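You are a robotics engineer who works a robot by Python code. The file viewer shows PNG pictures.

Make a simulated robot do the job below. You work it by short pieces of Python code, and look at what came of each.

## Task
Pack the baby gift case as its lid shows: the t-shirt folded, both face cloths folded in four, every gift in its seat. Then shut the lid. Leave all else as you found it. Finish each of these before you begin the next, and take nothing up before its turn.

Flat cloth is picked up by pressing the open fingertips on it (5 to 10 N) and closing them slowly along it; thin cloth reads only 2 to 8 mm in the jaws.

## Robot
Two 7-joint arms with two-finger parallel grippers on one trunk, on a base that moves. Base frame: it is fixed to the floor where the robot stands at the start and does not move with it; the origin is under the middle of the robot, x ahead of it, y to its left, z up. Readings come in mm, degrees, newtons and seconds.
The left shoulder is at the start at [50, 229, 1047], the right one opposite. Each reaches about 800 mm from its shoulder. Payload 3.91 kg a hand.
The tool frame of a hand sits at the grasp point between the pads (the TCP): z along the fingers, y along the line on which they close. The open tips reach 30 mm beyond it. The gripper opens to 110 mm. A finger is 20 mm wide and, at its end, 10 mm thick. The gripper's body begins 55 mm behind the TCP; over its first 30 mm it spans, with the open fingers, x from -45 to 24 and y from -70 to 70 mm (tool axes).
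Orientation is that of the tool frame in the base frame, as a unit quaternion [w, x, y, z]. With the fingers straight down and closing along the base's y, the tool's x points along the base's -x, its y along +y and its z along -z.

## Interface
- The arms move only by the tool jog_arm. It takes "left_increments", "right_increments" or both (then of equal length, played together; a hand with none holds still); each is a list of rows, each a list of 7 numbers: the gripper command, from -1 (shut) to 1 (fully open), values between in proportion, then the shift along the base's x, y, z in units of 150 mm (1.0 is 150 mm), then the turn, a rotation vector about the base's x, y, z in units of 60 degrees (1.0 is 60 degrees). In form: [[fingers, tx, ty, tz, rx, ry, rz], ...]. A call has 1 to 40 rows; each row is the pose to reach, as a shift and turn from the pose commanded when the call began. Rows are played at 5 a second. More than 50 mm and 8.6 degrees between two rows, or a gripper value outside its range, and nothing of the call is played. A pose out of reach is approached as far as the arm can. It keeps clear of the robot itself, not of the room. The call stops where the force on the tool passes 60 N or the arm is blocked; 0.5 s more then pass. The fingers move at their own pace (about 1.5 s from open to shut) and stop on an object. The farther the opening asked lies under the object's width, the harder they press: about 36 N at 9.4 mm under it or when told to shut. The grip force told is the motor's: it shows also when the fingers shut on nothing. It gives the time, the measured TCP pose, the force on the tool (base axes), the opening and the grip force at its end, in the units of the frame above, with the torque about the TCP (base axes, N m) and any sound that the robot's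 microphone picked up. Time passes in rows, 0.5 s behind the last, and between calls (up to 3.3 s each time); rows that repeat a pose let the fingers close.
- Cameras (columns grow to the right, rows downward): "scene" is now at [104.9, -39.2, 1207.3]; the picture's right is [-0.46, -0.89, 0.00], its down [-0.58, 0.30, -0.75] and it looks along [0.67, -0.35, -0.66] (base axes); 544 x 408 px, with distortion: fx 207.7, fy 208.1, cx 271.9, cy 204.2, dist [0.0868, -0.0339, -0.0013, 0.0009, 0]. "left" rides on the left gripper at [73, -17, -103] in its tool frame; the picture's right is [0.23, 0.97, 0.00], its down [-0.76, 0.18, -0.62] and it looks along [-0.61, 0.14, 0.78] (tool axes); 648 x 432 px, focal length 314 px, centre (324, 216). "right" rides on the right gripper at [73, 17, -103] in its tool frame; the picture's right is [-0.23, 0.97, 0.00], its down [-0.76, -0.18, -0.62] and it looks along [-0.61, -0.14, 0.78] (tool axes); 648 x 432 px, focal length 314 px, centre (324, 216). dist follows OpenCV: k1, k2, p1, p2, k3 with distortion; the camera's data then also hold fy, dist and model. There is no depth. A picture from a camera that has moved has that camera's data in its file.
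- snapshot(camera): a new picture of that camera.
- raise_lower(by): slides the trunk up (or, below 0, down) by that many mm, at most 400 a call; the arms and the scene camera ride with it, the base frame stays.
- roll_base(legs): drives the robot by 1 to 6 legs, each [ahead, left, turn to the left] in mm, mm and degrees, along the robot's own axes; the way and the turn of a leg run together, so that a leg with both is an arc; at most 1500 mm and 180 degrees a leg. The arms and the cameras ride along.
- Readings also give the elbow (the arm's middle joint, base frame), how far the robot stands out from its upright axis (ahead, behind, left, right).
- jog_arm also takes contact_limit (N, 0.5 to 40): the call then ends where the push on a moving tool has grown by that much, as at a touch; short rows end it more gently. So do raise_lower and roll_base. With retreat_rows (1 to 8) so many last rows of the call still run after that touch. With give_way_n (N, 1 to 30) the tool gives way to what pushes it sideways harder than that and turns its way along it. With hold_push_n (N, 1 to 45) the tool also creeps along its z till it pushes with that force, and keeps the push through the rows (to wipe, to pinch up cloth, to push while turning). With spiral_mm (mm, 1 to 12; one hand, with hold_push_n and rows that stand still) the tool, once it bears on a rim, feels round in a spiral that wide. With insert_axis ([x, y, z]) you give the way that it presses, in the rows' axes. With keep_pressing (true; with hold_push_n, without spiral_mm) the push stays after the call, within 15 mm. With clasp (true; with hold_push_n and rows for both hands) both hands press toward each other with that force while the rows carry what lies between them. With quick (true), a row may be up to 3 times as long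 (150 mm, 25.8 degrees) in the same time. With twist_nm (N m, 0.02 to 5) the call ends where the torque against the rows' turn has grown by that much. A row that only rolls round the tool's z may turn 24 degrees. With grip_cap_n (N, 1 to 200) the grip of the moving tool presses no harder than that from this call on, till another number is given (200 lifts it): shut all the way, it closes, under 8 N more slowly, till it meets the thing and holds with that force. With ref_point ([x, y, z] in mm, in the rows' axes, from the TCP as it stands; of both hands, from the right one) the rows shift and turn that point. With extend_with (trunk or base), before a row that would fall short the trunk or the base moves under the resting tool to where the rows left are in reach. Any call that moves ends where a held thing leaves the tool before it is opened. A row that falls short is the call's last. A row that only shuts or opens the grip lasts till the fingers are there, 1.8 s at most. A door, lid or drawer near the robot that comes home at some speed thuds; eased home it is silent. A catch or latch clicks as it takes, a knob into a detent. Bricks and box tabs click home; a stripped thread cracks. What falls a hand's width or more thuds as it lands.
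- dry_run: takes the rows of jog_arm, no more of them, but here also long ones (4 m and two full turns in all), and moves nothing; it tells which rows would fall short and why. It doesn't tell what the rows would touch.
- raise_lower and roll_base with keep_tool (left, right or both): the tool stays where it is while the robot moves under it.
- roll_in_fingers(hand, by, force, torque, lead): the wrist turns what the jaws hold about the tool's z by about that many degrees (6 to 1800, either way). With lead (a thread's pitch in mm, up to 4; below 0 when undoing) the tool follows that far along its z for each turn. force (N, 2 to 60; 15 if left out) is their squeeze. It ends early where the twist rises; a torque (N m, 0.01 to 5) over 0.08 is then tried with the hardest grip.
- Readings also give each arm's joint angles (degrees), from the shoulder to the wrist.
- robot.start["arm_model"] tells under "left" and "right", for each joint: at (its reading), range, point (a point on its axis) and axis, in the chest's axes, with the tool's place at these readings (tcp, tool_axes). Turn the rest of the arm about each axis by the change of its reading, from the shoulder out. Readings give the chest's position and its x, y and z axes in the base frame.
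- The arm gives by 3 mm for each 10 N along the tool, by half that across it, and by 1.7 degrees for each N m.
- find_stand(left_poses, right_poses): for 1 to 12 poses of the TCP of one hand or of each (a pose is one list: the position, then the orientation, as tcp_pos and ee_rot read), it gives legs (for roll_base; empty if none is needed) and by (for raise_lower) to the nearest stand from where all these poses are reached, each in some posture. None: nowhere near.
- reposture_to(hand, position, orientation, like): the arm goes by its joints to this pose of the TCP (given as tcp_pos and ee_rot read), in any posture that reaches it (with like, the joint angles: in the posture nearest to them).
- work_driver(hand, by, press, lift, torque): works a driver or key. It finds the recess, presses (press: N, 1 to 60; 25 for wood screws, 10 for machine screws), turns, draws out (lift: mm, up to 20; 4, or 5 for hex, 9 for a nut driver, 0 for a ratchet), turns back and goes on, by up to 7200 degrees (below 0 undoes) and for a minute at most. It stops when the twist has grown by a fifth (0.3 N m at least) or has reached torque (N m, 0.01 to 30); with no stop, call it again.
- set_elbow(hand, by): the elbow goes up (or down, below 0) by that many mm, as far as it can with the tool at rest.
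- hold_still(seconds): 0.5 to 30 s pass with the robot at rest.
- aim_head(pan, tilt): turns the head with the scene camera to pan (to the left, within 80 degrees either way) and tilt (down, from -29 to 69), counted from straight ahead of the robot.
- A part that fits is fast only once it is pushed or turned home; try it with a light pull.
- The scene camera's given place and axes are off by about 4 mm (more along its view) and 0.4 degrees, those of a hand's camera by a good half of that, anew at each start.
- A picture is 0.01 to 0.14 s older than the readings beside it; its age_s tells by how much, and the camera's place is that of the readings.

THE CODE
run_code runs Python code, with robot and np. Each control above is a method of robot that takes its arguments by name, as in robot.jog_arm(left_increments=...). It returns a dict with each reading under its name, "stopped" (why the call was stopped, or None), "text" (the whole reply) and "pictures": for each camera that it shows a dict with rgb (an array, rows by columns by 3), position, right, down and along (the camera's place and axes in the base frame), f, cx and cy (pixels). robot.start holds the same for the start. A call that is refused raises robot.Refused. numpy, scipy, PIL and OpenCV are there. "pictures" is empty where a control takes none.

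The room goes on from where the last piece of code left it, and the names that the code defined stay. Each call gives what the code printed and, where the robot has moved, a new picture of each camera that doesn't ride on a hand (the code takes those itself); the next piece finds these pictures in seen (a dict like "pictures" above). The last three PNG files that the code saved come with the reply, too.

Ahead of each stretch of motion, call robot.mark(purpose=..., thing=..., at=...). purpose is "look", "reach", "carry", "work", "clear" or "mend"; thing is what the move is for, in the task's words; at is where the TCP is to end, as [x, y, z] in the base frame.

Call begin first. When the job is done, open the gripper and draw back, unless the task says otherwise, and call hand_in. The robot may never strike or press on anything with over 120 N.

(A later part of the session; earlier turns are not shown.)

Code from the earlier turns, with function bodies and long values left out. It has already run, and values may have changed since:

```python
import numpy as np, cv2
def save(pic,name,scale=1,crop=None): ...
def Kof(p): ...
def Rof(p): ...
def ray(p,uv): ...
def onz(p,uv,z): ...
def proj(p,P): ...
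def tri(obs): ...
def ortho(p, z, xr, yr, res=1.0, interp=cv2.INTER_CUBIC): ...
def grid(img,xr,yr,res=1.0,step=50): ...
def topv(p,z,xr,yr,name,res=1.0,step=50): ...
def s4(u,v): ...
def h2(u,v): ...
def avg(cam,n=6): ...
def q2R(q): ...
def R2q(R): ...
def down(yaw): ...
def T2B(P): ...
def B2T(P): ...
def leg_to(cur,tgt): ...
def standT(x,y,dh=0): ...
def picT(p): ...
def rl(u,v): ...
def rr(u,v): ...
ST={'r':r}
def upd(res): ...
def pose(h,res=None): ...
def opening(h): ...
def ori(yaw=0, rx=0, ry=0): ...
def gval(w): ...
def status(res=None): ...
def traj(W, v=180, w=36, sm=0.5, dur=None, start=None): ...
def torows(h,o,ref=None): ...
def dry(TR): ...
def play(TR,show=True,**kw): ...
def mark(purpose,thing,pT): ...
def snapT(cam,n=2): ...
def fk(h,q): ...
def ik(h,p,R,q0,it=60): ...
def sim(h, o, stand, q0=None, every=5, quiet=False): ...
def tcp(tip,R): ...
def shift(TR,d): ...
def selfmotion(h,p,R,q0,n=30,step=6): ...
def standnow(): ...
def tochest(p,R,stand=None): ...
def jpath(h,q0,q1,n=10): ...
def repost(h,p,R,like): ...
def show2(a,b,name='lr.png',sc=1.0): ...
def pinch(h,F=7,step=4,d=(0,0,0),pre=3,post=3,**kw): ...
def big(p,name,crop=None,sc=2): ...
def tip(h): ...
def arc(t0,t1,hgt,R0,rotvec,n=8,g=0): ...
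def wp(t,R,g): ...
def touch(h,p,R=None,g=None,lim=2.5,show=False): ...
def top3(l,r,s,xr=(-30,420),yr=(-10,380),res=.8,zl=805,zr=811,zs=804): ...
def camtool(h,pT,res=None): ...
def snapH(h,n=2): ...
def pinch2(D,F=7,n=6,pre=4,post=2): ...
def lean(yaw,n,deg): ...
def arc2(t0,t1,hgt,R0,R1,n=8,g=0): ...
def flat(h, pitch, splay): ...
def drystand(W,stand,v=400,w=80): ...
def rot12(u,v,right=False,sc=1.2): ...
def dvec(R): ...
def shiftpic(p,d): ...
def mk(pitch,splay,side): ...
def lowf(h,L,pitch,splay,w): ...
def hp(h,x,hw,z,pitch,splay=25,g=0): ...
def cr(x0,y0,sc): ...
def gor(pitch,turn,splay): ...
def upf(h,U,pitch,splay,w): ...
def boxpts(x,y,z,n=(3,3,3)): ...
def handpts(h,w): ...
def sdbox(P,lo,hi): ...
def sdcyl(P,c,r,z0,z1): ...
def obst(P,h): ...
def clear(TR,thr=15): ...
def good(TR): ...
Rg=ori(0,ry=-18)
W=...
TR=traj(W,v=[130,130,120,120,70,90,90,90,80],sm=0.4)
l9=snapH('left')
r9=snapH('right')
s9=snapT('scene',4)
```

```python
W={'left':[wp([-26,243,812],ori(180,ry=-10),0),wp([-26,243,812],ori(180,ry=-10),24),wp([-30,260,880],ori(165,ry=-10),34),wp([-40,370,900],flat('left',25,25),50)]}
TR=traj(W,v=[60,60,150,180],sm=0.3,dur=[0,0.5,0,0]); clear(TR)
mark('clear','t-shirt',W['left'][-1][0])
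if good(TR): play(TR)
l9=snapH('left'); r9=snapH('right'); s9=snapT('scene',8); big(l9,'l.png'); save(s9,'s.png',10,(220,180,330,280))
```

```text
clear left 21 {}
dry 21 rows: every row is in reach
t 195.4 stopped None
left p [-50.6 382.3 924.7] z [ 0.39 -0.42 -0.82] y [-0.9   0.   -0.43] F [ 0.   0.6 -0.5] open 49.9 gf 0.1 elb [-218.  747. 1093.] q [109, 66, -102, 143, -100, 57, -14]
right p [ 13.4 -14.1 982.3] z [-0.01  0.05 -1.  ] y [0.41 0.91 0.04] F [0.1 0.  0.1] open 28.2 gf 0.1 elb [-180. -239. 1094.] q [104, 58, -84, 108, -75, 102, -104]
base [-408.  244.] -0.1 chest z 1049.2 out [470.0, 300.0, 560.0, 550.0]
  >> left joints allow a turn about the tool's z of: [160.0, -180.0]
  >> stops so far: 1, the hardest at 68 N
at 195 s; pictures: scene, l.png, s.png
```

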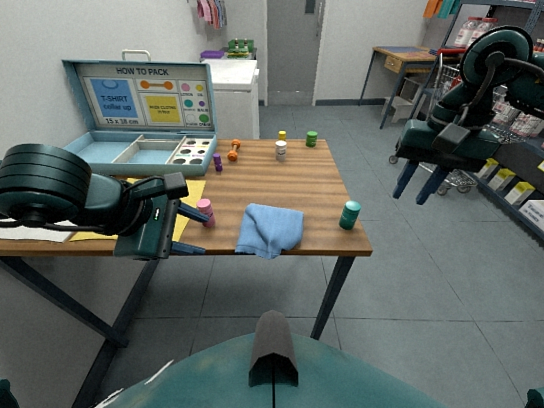

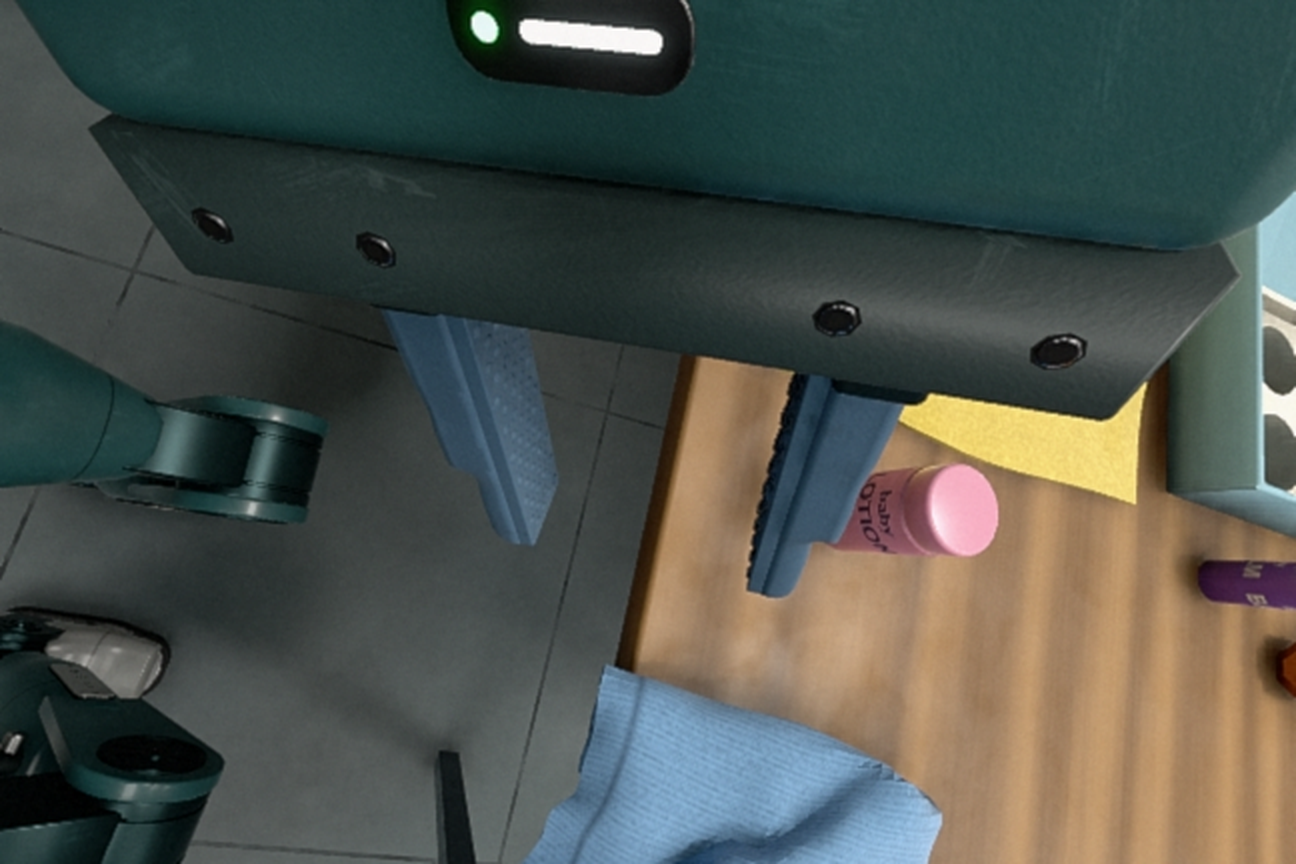

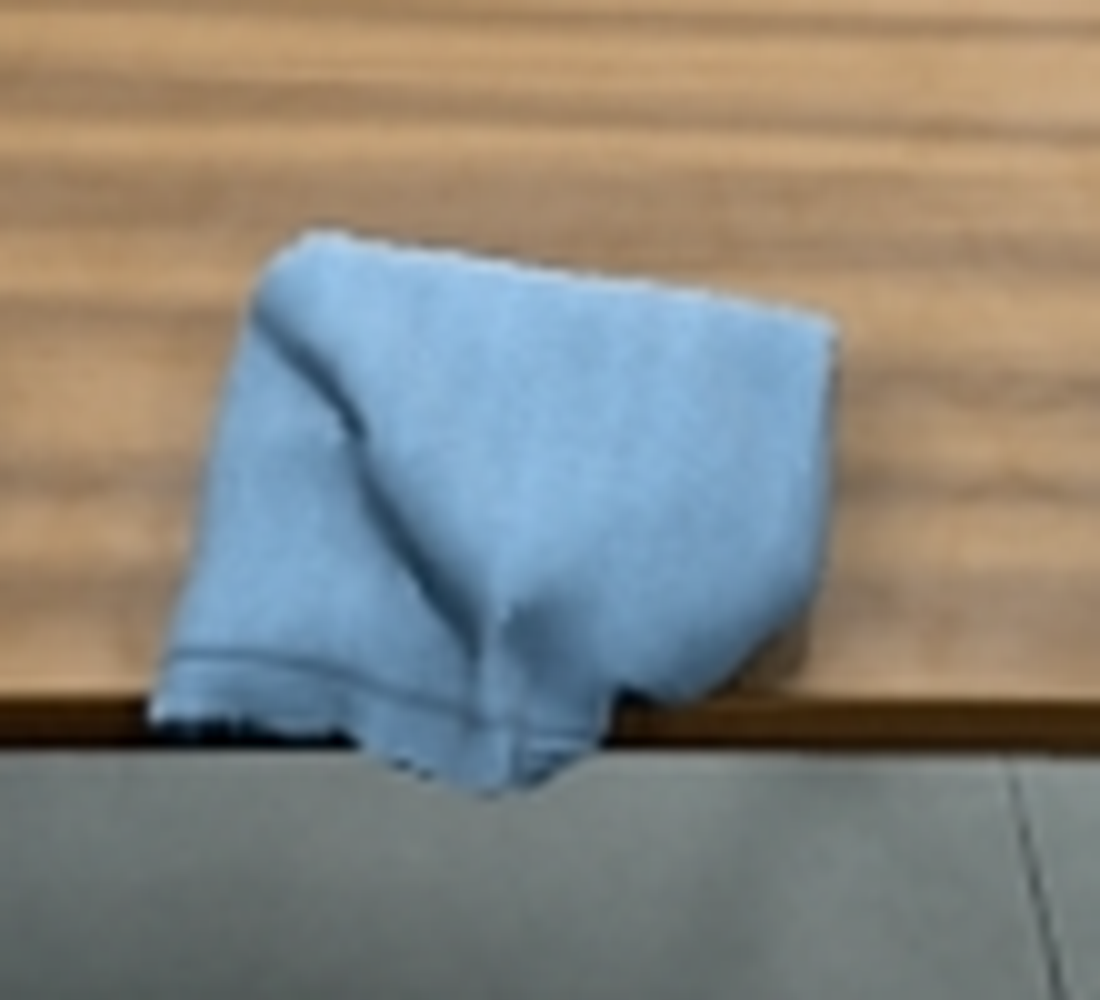

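```python
print(onz(l9,[(647-607/2,431-666/2)],806), onz(s9,cr(220,180,10)(152,718),806) if callable(cr) else '')
W={'left':[lowf('left',[-30,362,835],32,22,56),lowf('left',[-22,345,785],42,20,56)]}
TR=traj(W,v=120,sm=0.4); clear(TR)
mark('reach','t-shirt (hem corner)',W['left'][-1][0])
if good(TR): play(TR)
l10=snapH('left',3); big(l10,'l.png',(200,150,560,432),3.5)
```

```text
[-11.08865087 323.48659594 806.        ] [ -5.92496366 328.0487012  806.        ]
clear left 7 {}
dry 7 rows: every row is in reach
t 197.3 stopped None
left p [-20.7 355.1 824.5] z [ 0.62 -0.34 -0.7 ] y [-0.75  0.   -0.67] F [ 0.3  0.6 -0.3] open 56.1 gf 0.0 elb [-157.  712. 1032.] q [87, 54, -111, 141, -156, 60, 10]
right p [ 13.4 -14.  982.3] z [-0.01  0.05 -1.  ] y [0.41 0.91 0.04] F [ 0.2 -0.1 -0.1] open 28.2 gf 0.1 elb [-180. -238. 1094.] q [104, 58, -84, 107, -75, 102, -104]
base [-408.  244.] -0.1 chest z 1048.9 out [470.0, 300.0, 540.0, 550.0]
  >> left joints allow a turn about the tool's z of: [210.0, -240.0]
  >> stops so far: 1, the hardest at 68 N
at 197 s; pictures: scene, l.png
```

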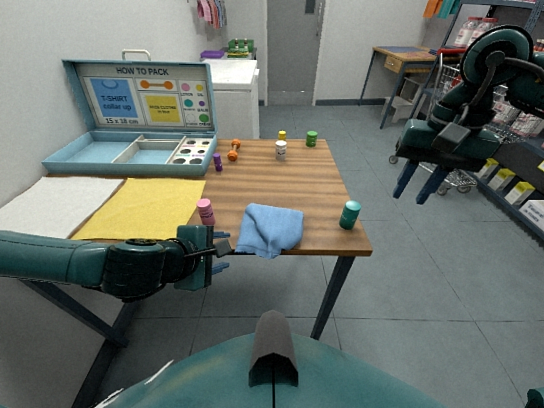

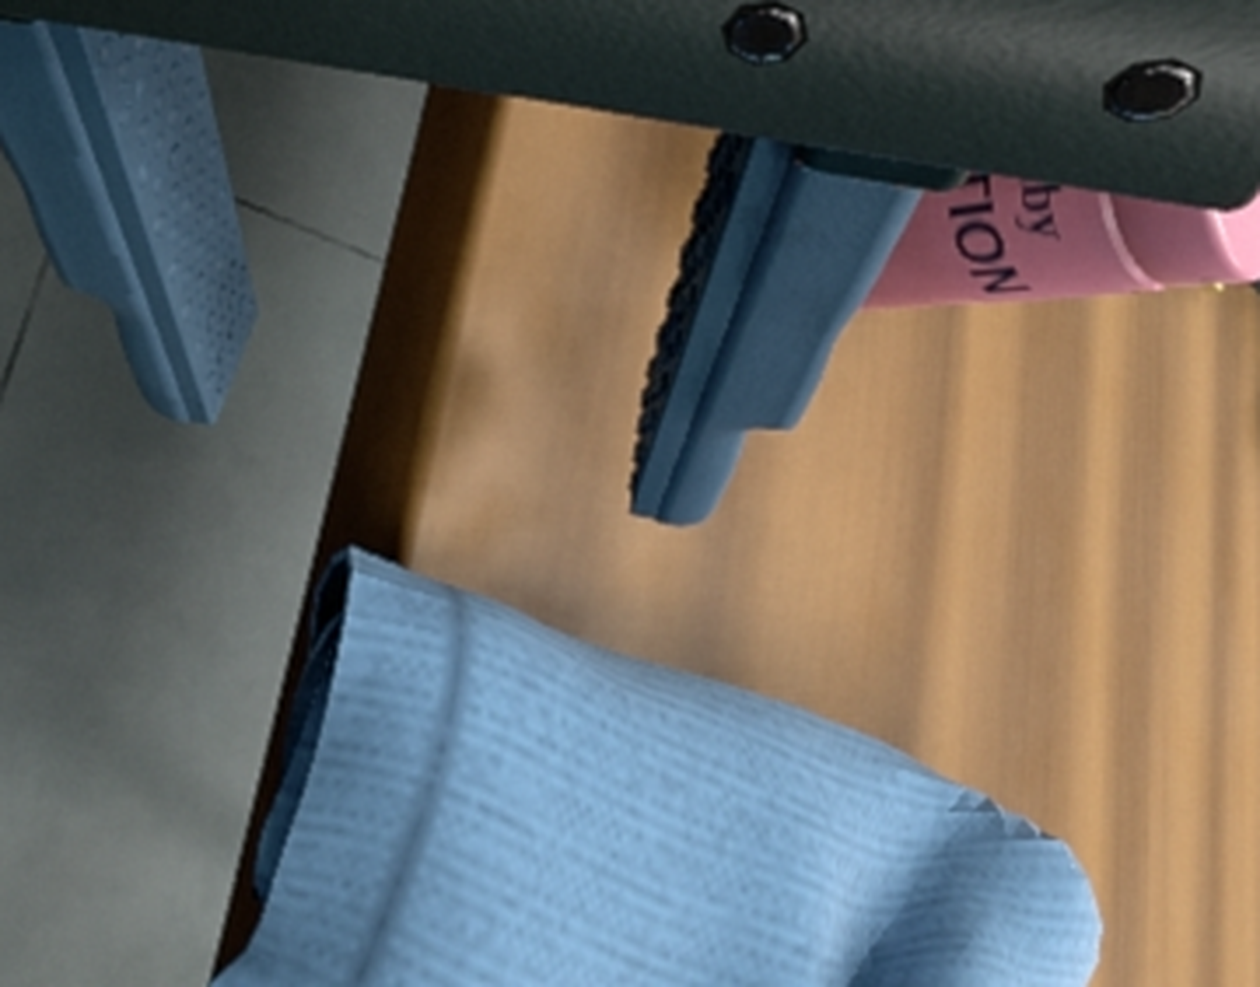

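```python
def rb(u,v,crop=(0,0),sc=2): return (647-(crop[0]+(u+.5)/sc-.5),431-(crop[1]+(v+.5)/sc-.5))
print(tri([(l9,rb(607,666)),(l10,rb(350,547,(200,150),3.5))]))
print(onz(l10,[rb(410,560,(200,150),3.5),rb(497,100,(200,150),3.5)],800.5))
```

```text
(array([-10.91412839, 323.33521498, 805.00495371]), [array([-0.1, -0.2]), array([0.1, 0.4])])
[[2.23825830e+00 3.23466770e+02 8.00500000e+02]
 [6.14631845e-02 3.93991597e+02 8.00500000e+02]]
at 197 s; pictures: none, as the robot has not moved
```

```python
W={'left':[upf('left',[8,317,822],42,20,44),upf('left',[6,316,810],42,20,34),upf('left',[1,316,808],42,20,22),upf('left',[-5,316,808],42,20,8),upf('left',[-8,316,807],42,20,0)]}
TR=traj(W,v=[70,40,20,20,20],sm=0.25); TR['left']+=[TR['left'][-1]]*2; clear(TR)
if good(TR):
    res=play(TR)
    if not res['stopped']:
        mark('mend','t-shirt (lift by the hem corner)',[0,300,900])
        play(traj({'left':[wp([-4,312,850],flat('left',38,20),0),wp([10,305,885],flat('left',32,20),0)]},v=80,sm=0.3))
l10=snapH('left',2); s9=snapT('scene',6); big(l10,'l.png'); save(s9,'s.png',8,(190,160,330,280))
```

```text
clear left 9 {('fing', 'table'): (4.9, 6)}
dry 9 rows: every row is in reach
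t 199.2 stopped None
left p [-26.2 326.6 828.3] z [ 0.63 -0.34 -0.7 ] y [-0.74  0.   -0.67] F [ 0.3  0.4 -0.4] open 2.5 gf 12.9 elb [-129.  684. 1030.] q [87, 47, -110, 141, -156, 66, 14]
right p [ 13.4 -14.  982.3] z [-0.01  0.05 -1.  ] y [0.41 0.91 0.04] F [ 0.3 -0.1  0. ] open 28.2 gf 0.0 elb [-180. -238. 1093.] q [104, 58, -84, 107, -75, 102, -104]
base [-408.  244.] -0.1 chest z 1048.4 out [470.0, 300.0, 510.0, 550.0]
  >> left joints allow a turn about the tool's z of: [220.0, -220.0]
  >> stops so far: 1, the hardest at 68 N
t 201.1 stopped None
left p [ -5.  315.3 908.8] z [ 0.5  -0.35 -0.79] y [-0.85 -0.   -0.53] F [ 0.4  0.7 -0.6] open 2.5 gf 12.7 elb [-127.  678. 1094.] q [102, 46, -100, 135, -118, 63, 3]
right p [ 13.3 -13.9 982.3] z [-0.01  0.05 -1.  ] y [0.41 0.91 0.04] F [ 0.2 -0.2 -0.1] open 28.2 gf 0.0 elb [-180. -239. 1095.] q [104, 58, -84, 108, -75, 102, -104]
base [-408.  244.] -0.1 chest z 1050.2 out [470.0, 300.0, 500.0, 550.0]
  >> left joints allow a turn about the tool's z of: [210.0, -210.0]
  >> stops so far: 1, the hardest at 68 N
at 201 s; pictures: scene, l.png, s.png
```

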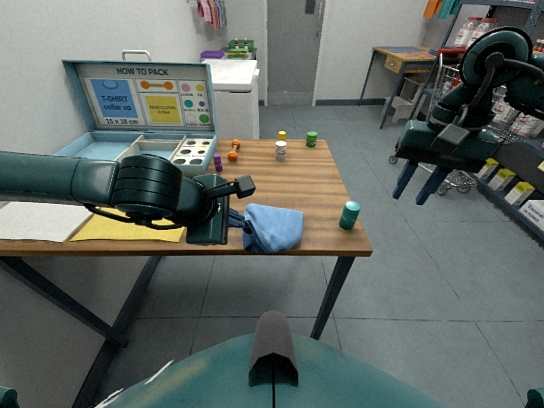

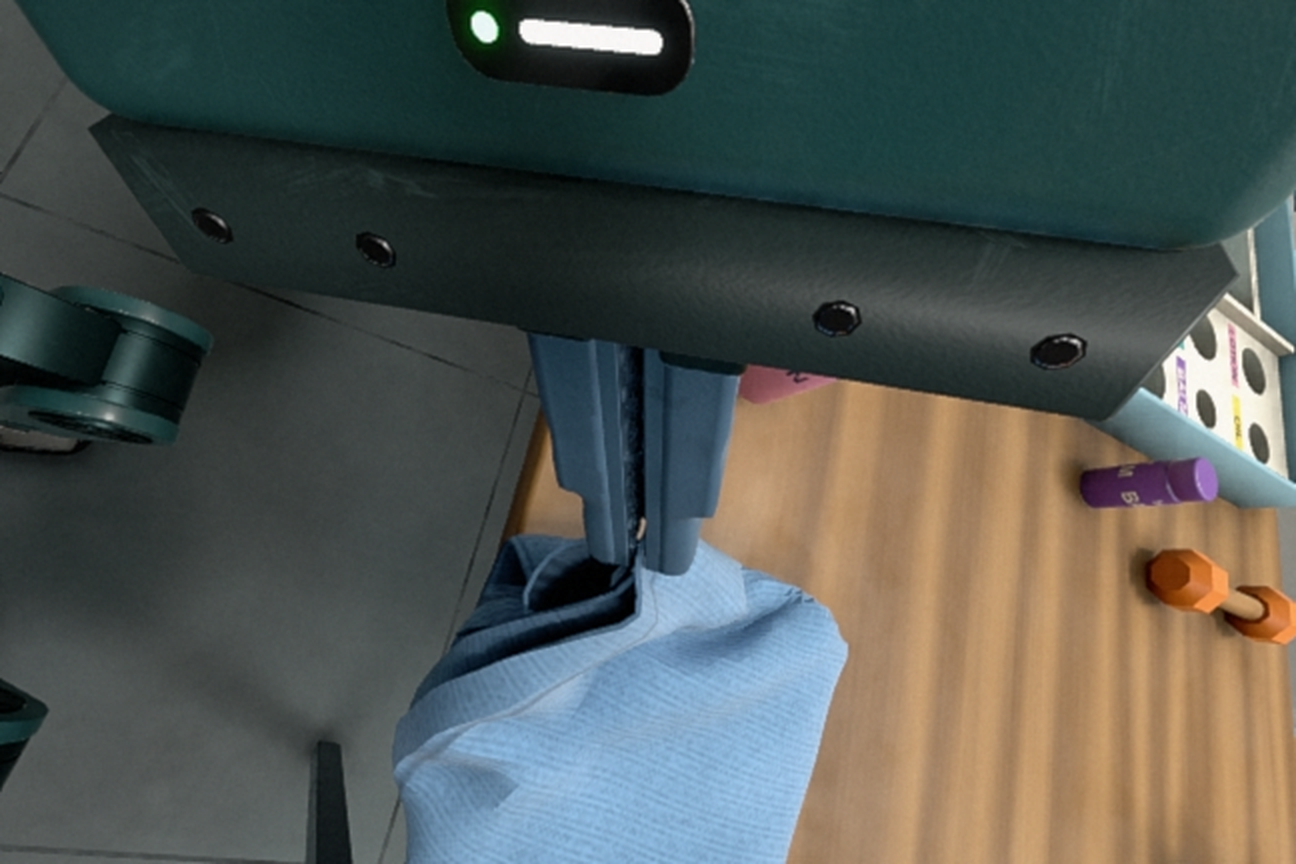

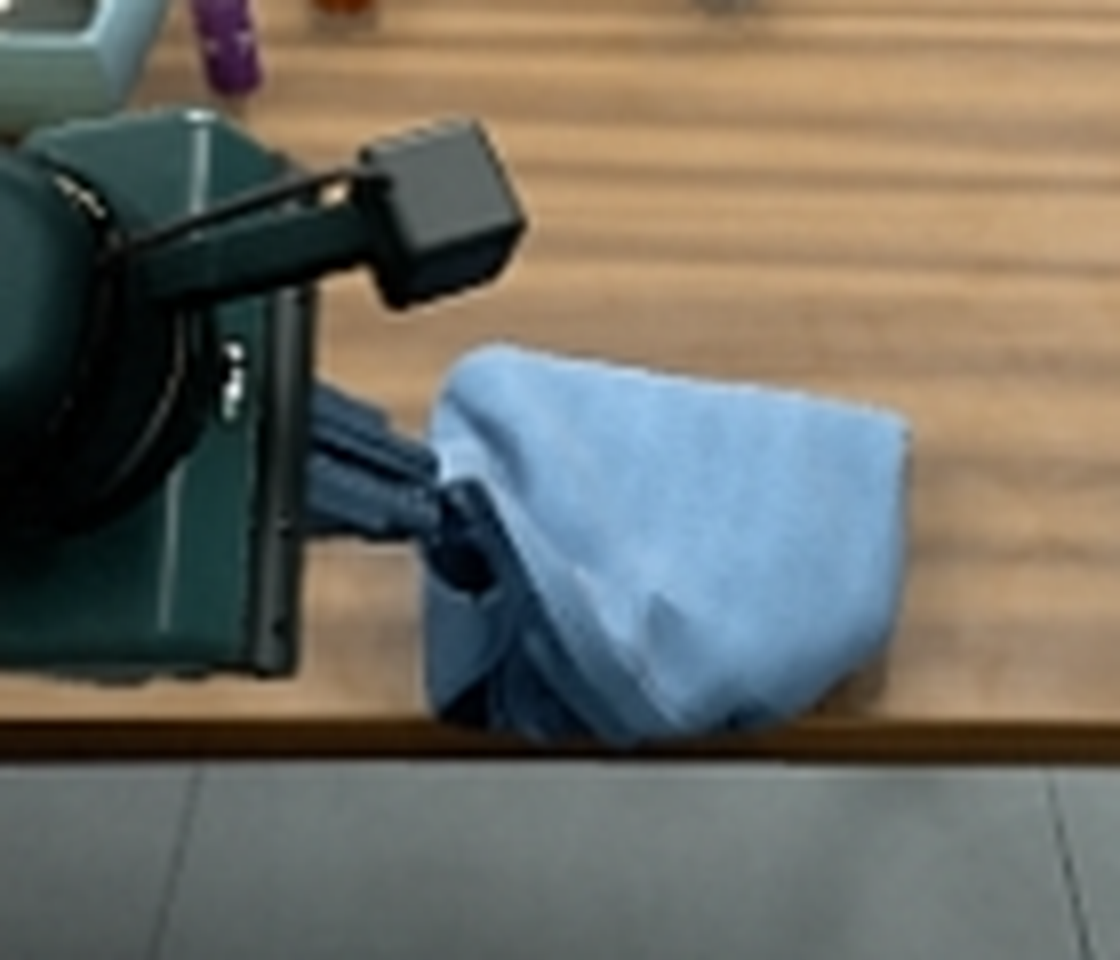

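```python
TR=traj({'left':[wp([70,290,950],flat('left',28,25),0),wp([120,280,1020],flat('left',25,35),0)]},v=130,sm=0.4); clear(TR)
mark('mend','t-shirt (let it hang open)',[110,297,1240])
if good(TR):
    play(TR,show=False)
    upd(robot.raise_lower(by=200)); status()
l10=snapH('left',2); r10=snapH('right',2); s9=snapT('scene',6); show2(l10,r10,sc=1.2); save(s9,'s.png',5,(180,110,380,330))
```

```text
clear left 9 {}
dry 9 rows: every row is in reach
t 206.3 stopped None
left p [ 110.   297.5 1241.3] z [ 0.35 -0.57 -0.74] y [-0.91 -0.   -0.42] F [ 0.3  0.4 -0.3] open 2.5 gf 12.6 elb [-114.  655. 1318.] q [106, 40, -86, 99, -78, 60, -36]
right p [  13.3  -14.2 1181.2] z [-0.01  0.05 -1.  ] y [0.41 0.91 0.04] F [ 0.1  0.  -0.1] open 28.2 gf 0.0 elb [-181. -239. 1294.] q [104, 58, -85, 108, -75, 102, -104]
base [-408.  244.] -0.1 chest z 1248.9 out [550.0, 300.0, 480.0, 550.0]
  >> stops so far: 1, the hardest at 68 N
at 207 s; pictures: scene, lr.png, s.png
```

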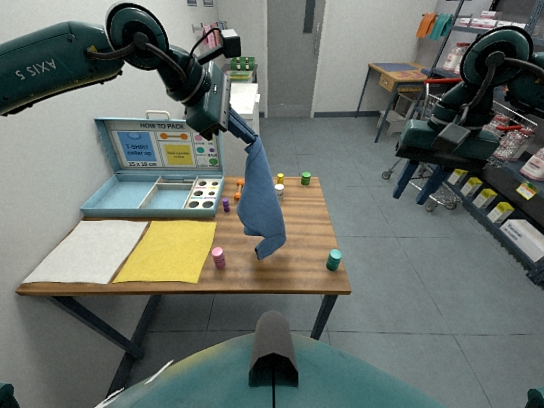

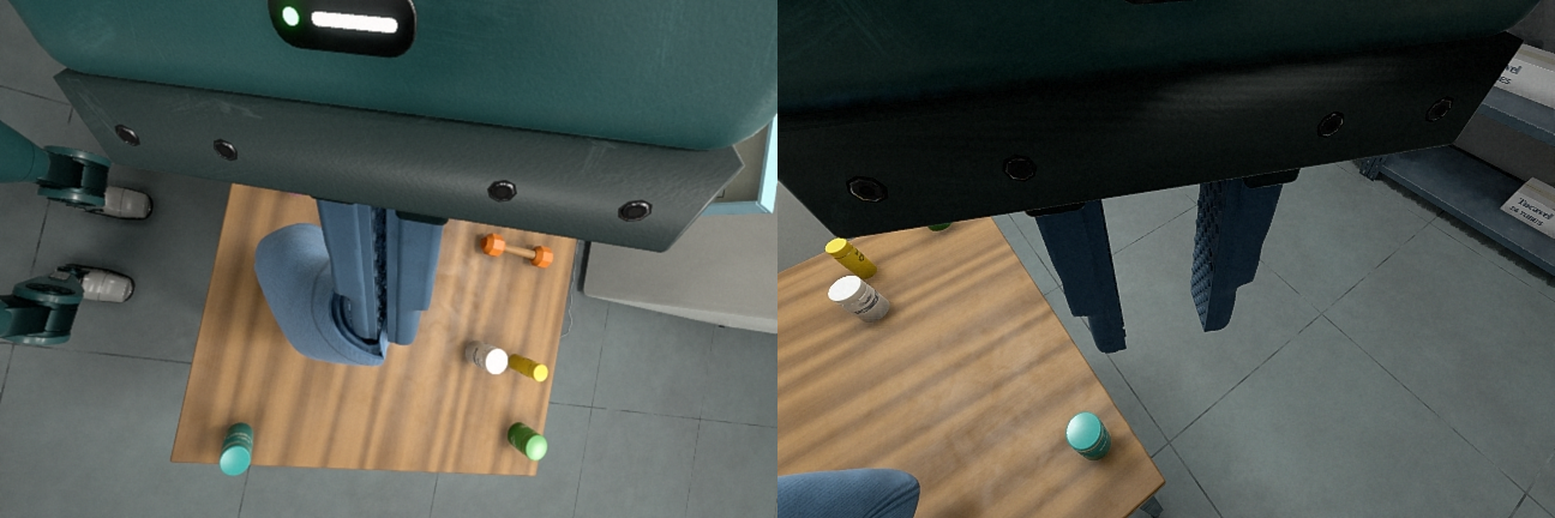

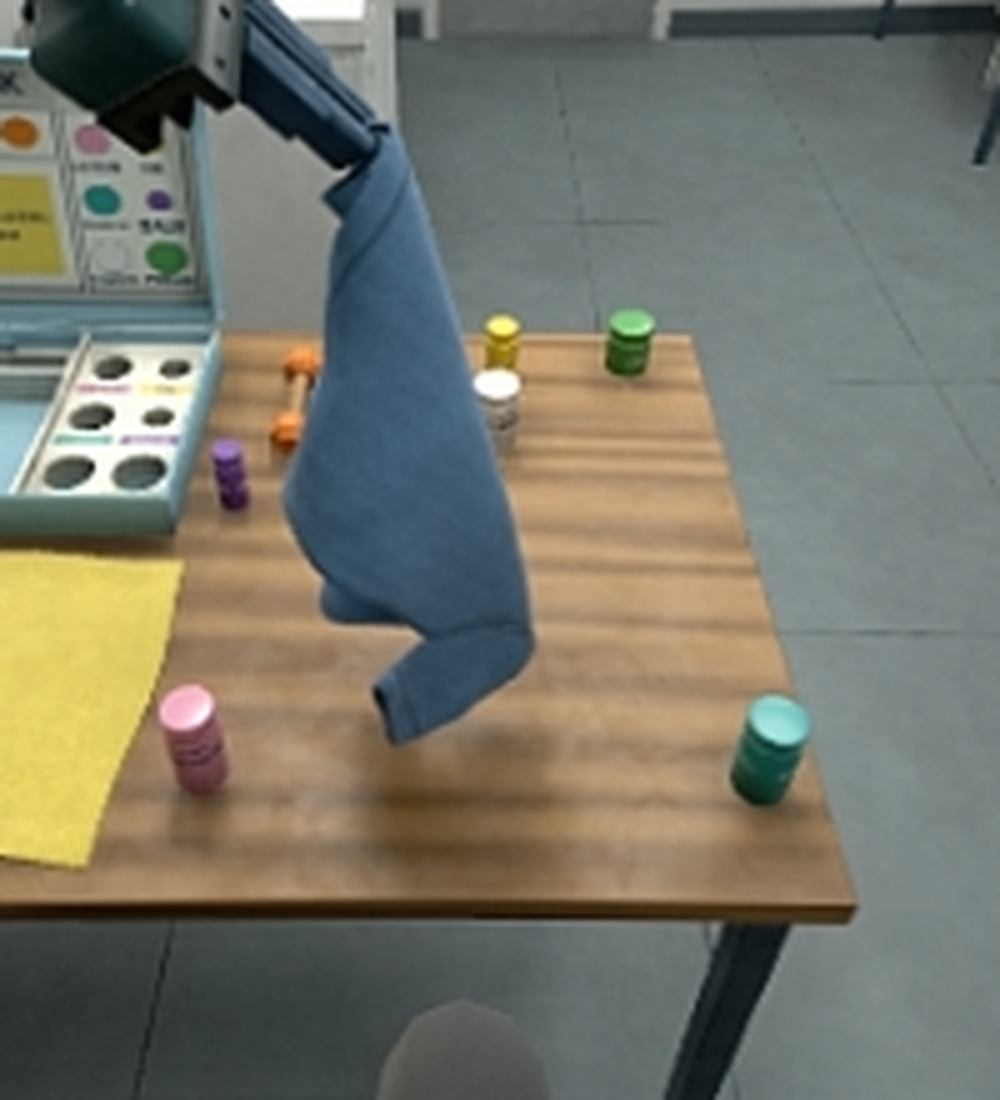

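```python
t0=tip('left'); print(t0)
TR=traj({'left':[wp(t0+[-15,0,0],lean(150,(-.3,1),28),0),wp(t0+[-30,-5,0],lean(215,(0,1),22),0)]},v=130,sm=0.4); clear(TR)
mark('mend','t-shirt (show the other hem corner)',TR['left'][-1][0])
if good(TR): play(TR)
l10=snapH('left',2); r10=snapH('right',2); s9=snapT('scene',10); show2(l10,r10,sc=1.2)
def gam(p,g=0.7,k=1.3):
    q=dict(p); q['rgb']=(np.clip(p['rgb']/255.*k,0,1)**g*255).astype(np.uint8); return q
save(gam(s9),'s.png',7,(200,130,340,290))
```

```text
[ 120.45771779  280.34348197 1218.98352018]
clear left 22 {}
dry 22 rows: every row is in reach
t 211.3 stopped None
left p [  90.1  286.4 1247.5] z [-0.   -0.37 -0.93] y [ 0.57 -0.76  0.3 ] F [-0.2  0.4 -0.5] open 2.5 gf 12.4 elb [ -99.  586. 1385.] q [119, 25, -101, 80, -52, 78, 88]
right p [  13.5  -14.3 1181.9] z [-0.01  0.05 -1.  ] y [0.41 0.91 0.04] F [ 0.4 -0.   0.1] open 28.2 gf 0.0 elb [-181. -239. 1295.] q [104, 58, -85, 108, -75, 102, -104]
base [-408.  244.] -0.1 chest z 1250.1 out [570.0, 300.0, 410.0, 550.0]
  >> left joints allow a turn about the tool's z of: [270.0, -110.0]
  >> stops so far: 1, the hardest at 68 N
at 212 s; pictures: scene, lr.png, s.png
```

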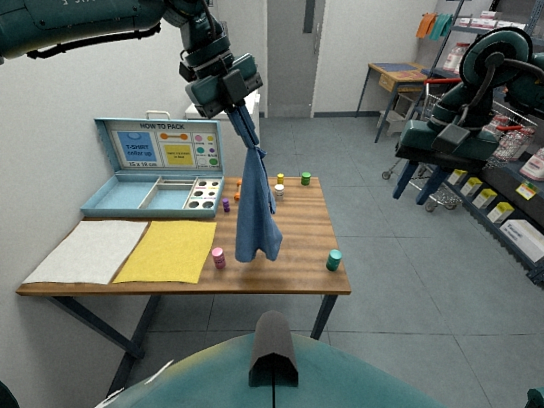

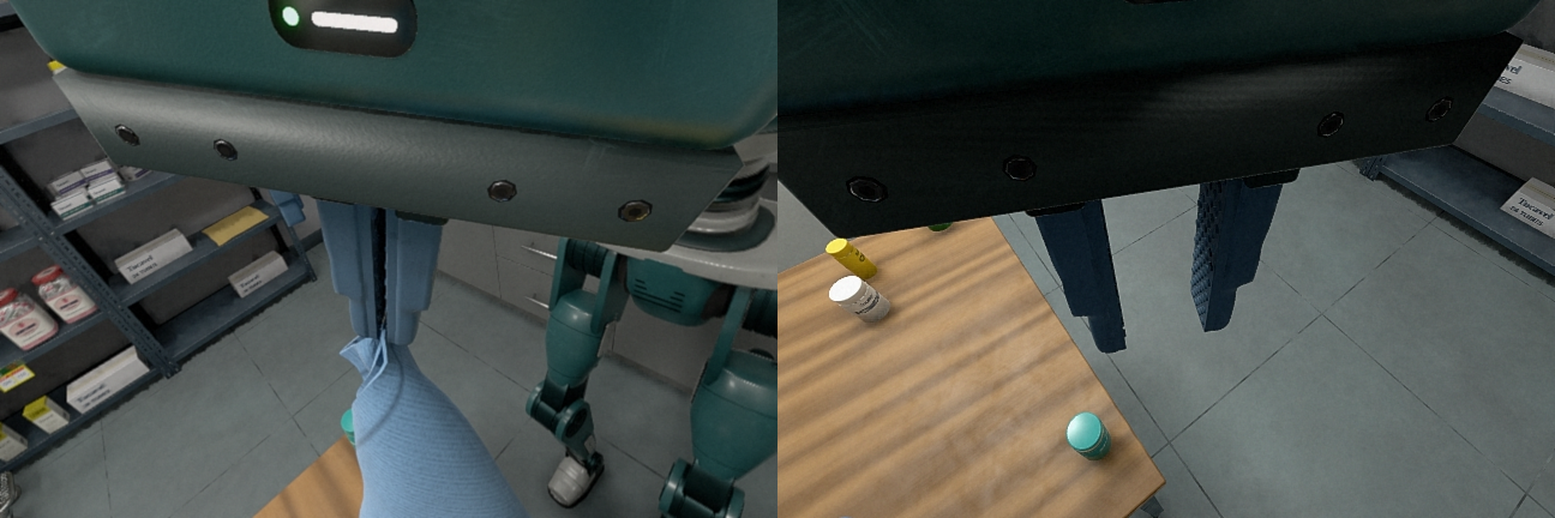

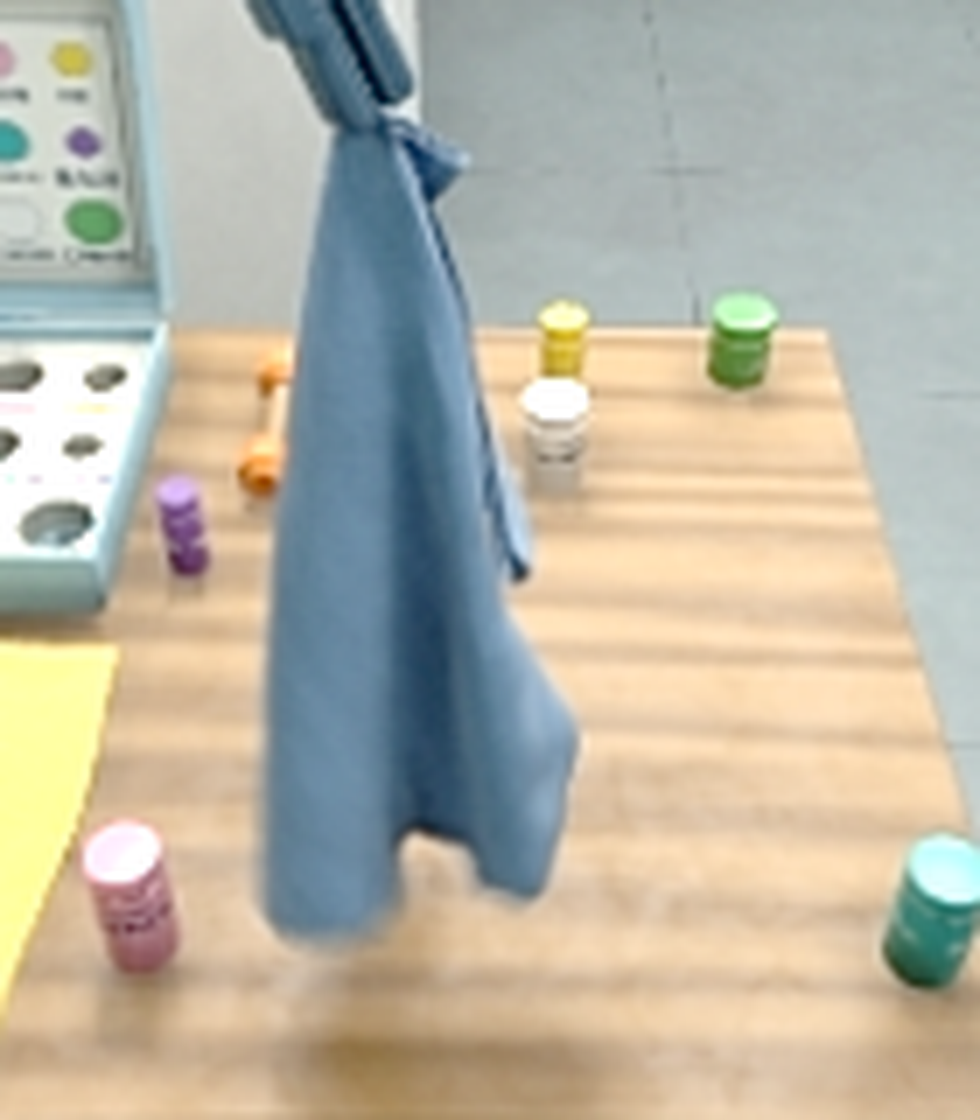

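```python
l10=snapH('left',4); s9=snapT('scene',10)
big(l10,'l.png',(250,240,400,400),7)
save(gam(s9),'s.png',16,(235,130,290,190))
cS=cr(200,130,7)
print(tri([(l10,rot12(340,354)),(s9,cS(470,160))]), tip('left'), tri([(l10,rot12(384,342)),(s9,cS(380,115))]))
```

```text
(array([ 107.76861564,  252.8727595 , 1196.63029976]), [array([-0.9, -0.6]), array([ 0.2, -0.2])]) [  90.0052372   275.3429849  1219.62552005] (array([  97.39613587,  279.14470159, 1214.98218481]), [array([1.4, 0.9]), array([-0.3,  0.3])])
at 215 s; pictures: l.png, s.png
```

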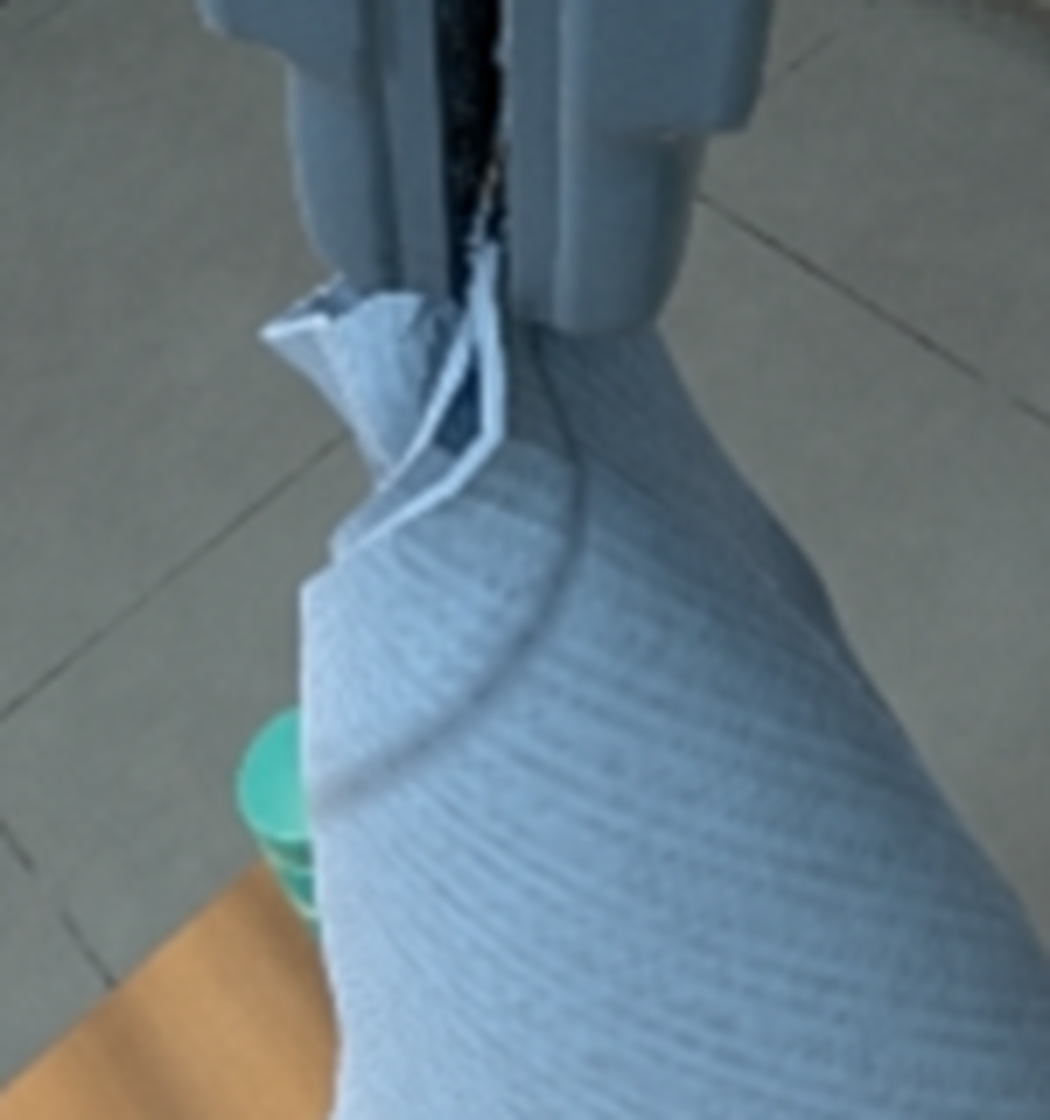

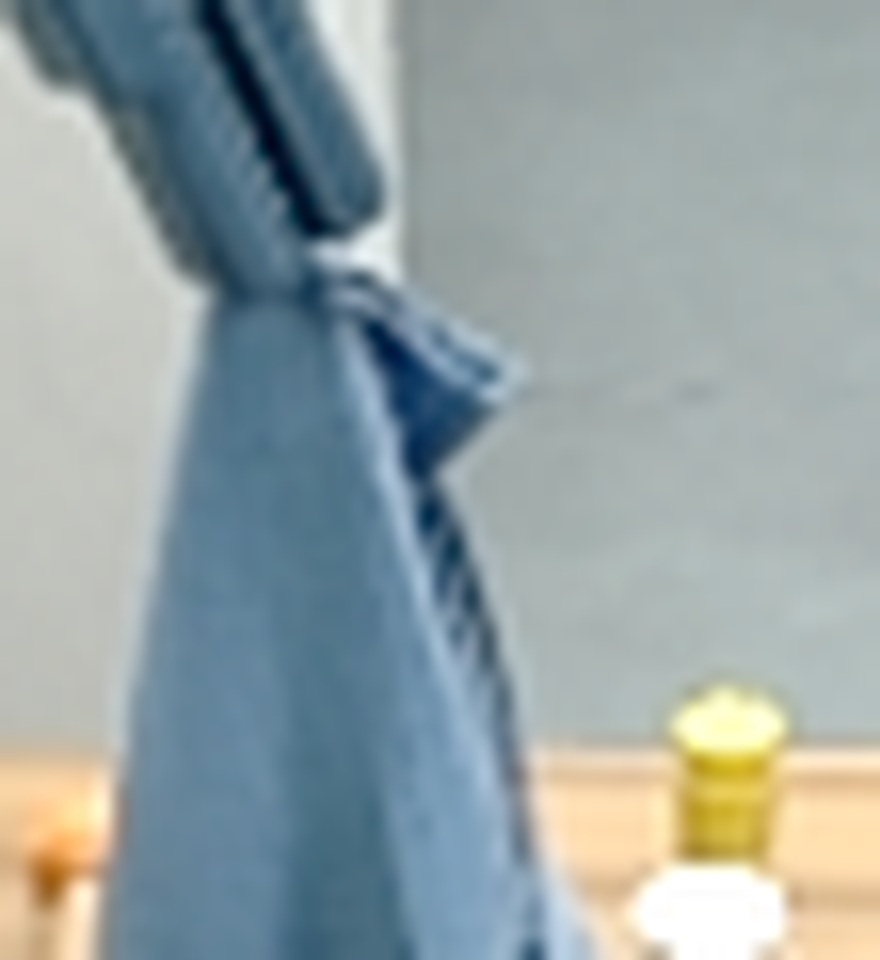

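```python
RR=flat('right',15,72)
tgt=np.array([104,258,1197.])+[-2,4,6]
W={'right':[wp([60,80,1170],flat('right',12,45),44),wp(tgt-dvec(RR)*65,RR,44)]}
TR=traj(W); clear(TR)
mark('reach','t-shirt (hem corner)',W['right'][-1][0])
if good(TR): play(TR)
r10=snapH('right',3); l10=snapH('left',2); s9=snapT('scene',6); big(gam(r10),'r.png'); big(l10,'l.png')
```

```text
clear right 17 {}
dry 17 rows: every row is in reach
t 219.1 stopped None
left p [  90.1  286.4 1247.6] z [-0.   -0.37 -0.93] y [ 0.57 -0.76  0.3 ] F [-0.1  0.4 -0.5] open 2.5 gf 12.5 elb [ -99.  586. 1384.] q [119, 25, -101, 80, -52, 79, 88]
right p [  94.7  171.7 1231.6] z [ 0.08  0.95 -0.3 ] y [0.97 0.   0.26] F [ 0.3 -0.6 -0.9] open 43.7 gf 0.1 elb [-138. -206. 1224.] q [82, 48, -72, 96, -41, 49, -70]
base [-408.  244.] -0.1 chest z 1248.6 out [570.0, 300.0, 410.0, 520.0]
  >> right joints allow a turn about the tool's z of: [300.0, -110.0]
  >> stops so far: 1, the hardest at 68 N
at 219 s; pictures: scene, r.png, l.png
```

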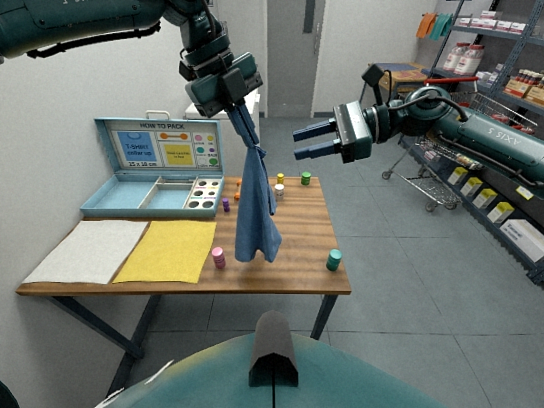

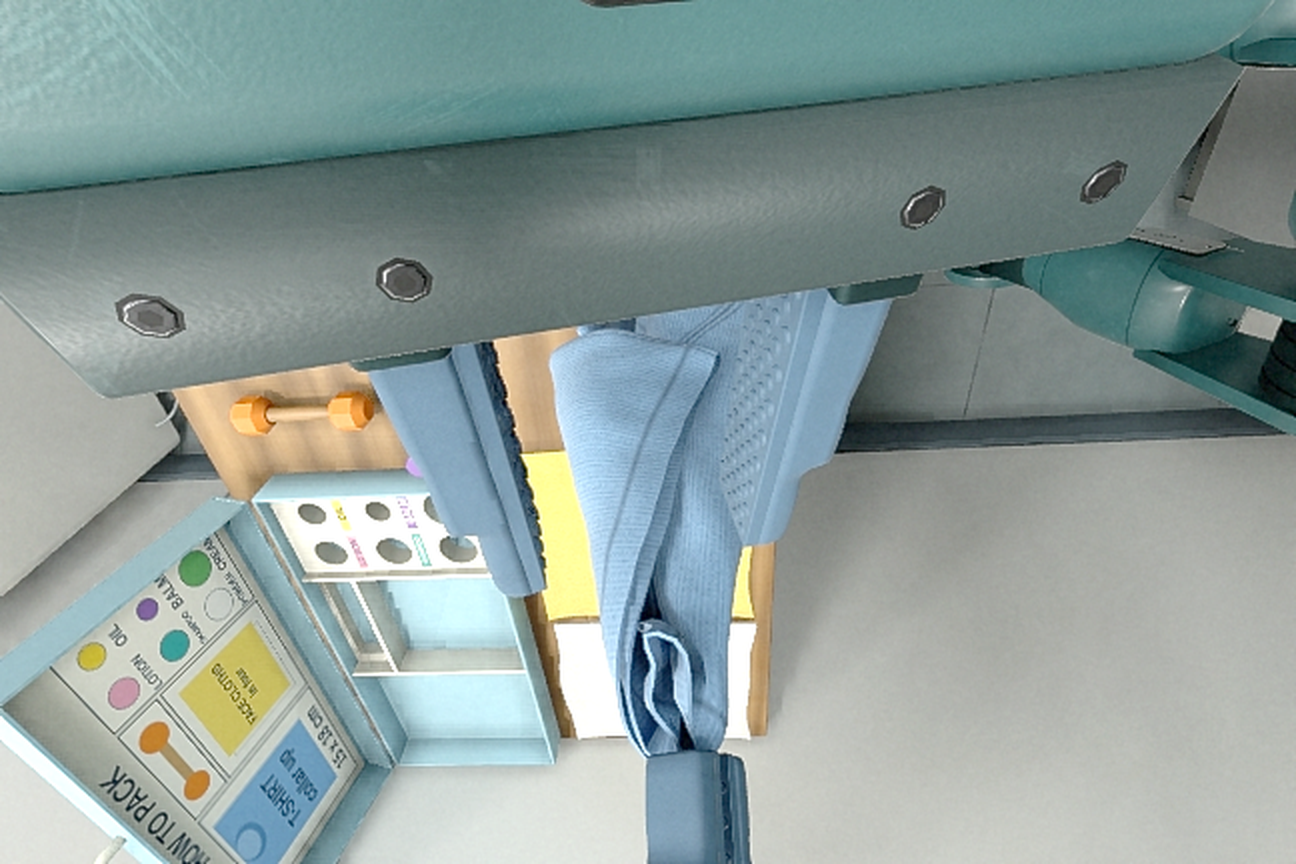

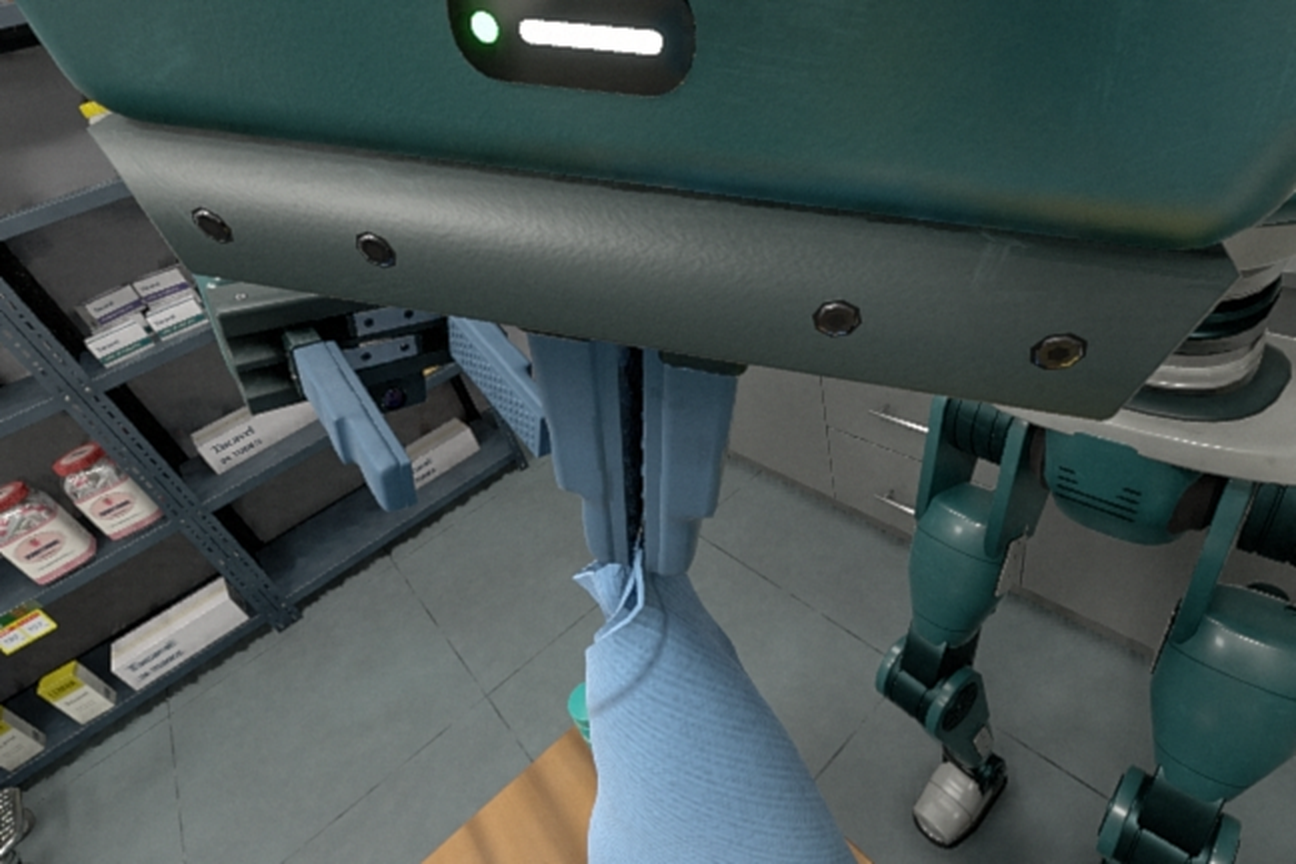

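```python
def onY(p,uv,y):
    v=ray(p,uv); o=np.array(p['position']); return o+v*(y-o[1])/v[1]
for y in (252,257,262): print(onY(r10,rb(645,627),y).round(1))
print('L tip seen by R',proj(r10,tip('left')),rb(705,752))
print(tri([(r10,rb(645,627)),(l10,rb(574,577))]))
print('C corner',tri([(r10,rb(718,355)),(s9,cS(520,577))]))
pR,RR_=pose('right'); print([np.round([647,431]-proj(l10,pR+RR_.apply([x,s*22.9,30])))*2 for s in (1,-1) for x in (10,-10)])
```

```text
[  98.9  252.  1209.9]
[  99.5  257.  1205.9]
[ 100.   262.  1201.9]
L tip seen by R [308.03734143  79.49534623] (294.75, 55.25)
(array([ 102.83502818,  257.74198495, 1204.46450167]), [array([5.2, 1. ]), array([-5.1,  3.6])])
C corner (array([  68.74963092,  239.18764055, 1060.01283958]), [array([-0.7,  1.7]), array([-0.6, -0.4])])
[array([410., 436.]), array([416., 484.]), array([546., 394.]), array([544., 438.])]
at 219 s; pictures: none, as the robot has not moved
```

```python
W={'right':[wp([97,252,1204],RR,34),wp([98,270,1200],RR,30),wp([98,270,1200],RR,0)]}
TR=traj(W,v=[80,40,40],sm=0.3,dur=[0,0,0.7]); TR['right']+=[TR['right'][-1]]*2
if good(TR): play(TR)
r10=snapH('right',3); l10=snapH('left',2); big(gam(r10),'r.png',(200,180,460,432),4); big(l10,'l.png',(200,180,460,432),4)
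```

```text
dry 13 rows: every row is in reach
t 227.8 stopped None
left p [  90.   286.4 1247.6] z [-0.   -0.37 -0.93] y [ 0.57 -0.76  0.3 ] F [-0.2  0.6 -0.8] open 2.5 gf 12.2 elb [ -99.  586. 1384.] q [119, 25, -101, 80, -52, 79, 88]
right p [  95.3  241.6 1208.9] z [ 0.08  0.95 -0.3 ] y [ 0.97 -0.    0.26] F [ 0.1 -0.7 -0.9] open 2.2 gf 36.4 elb [-107. -171. 1224.] q [83, 40, -78, 96, -45, 40, -68]
base [-408.  244.] -0.1 chest z 1249.0 out [570.0, 300.0, 410.0, 480.0]
  >> right joints allow a turn about the tool's z of: [310.0, -120.0]
  >> stops so far: 1, the hardest at 68 N
at 228 s; pictures: scene, r.png, l.png
```

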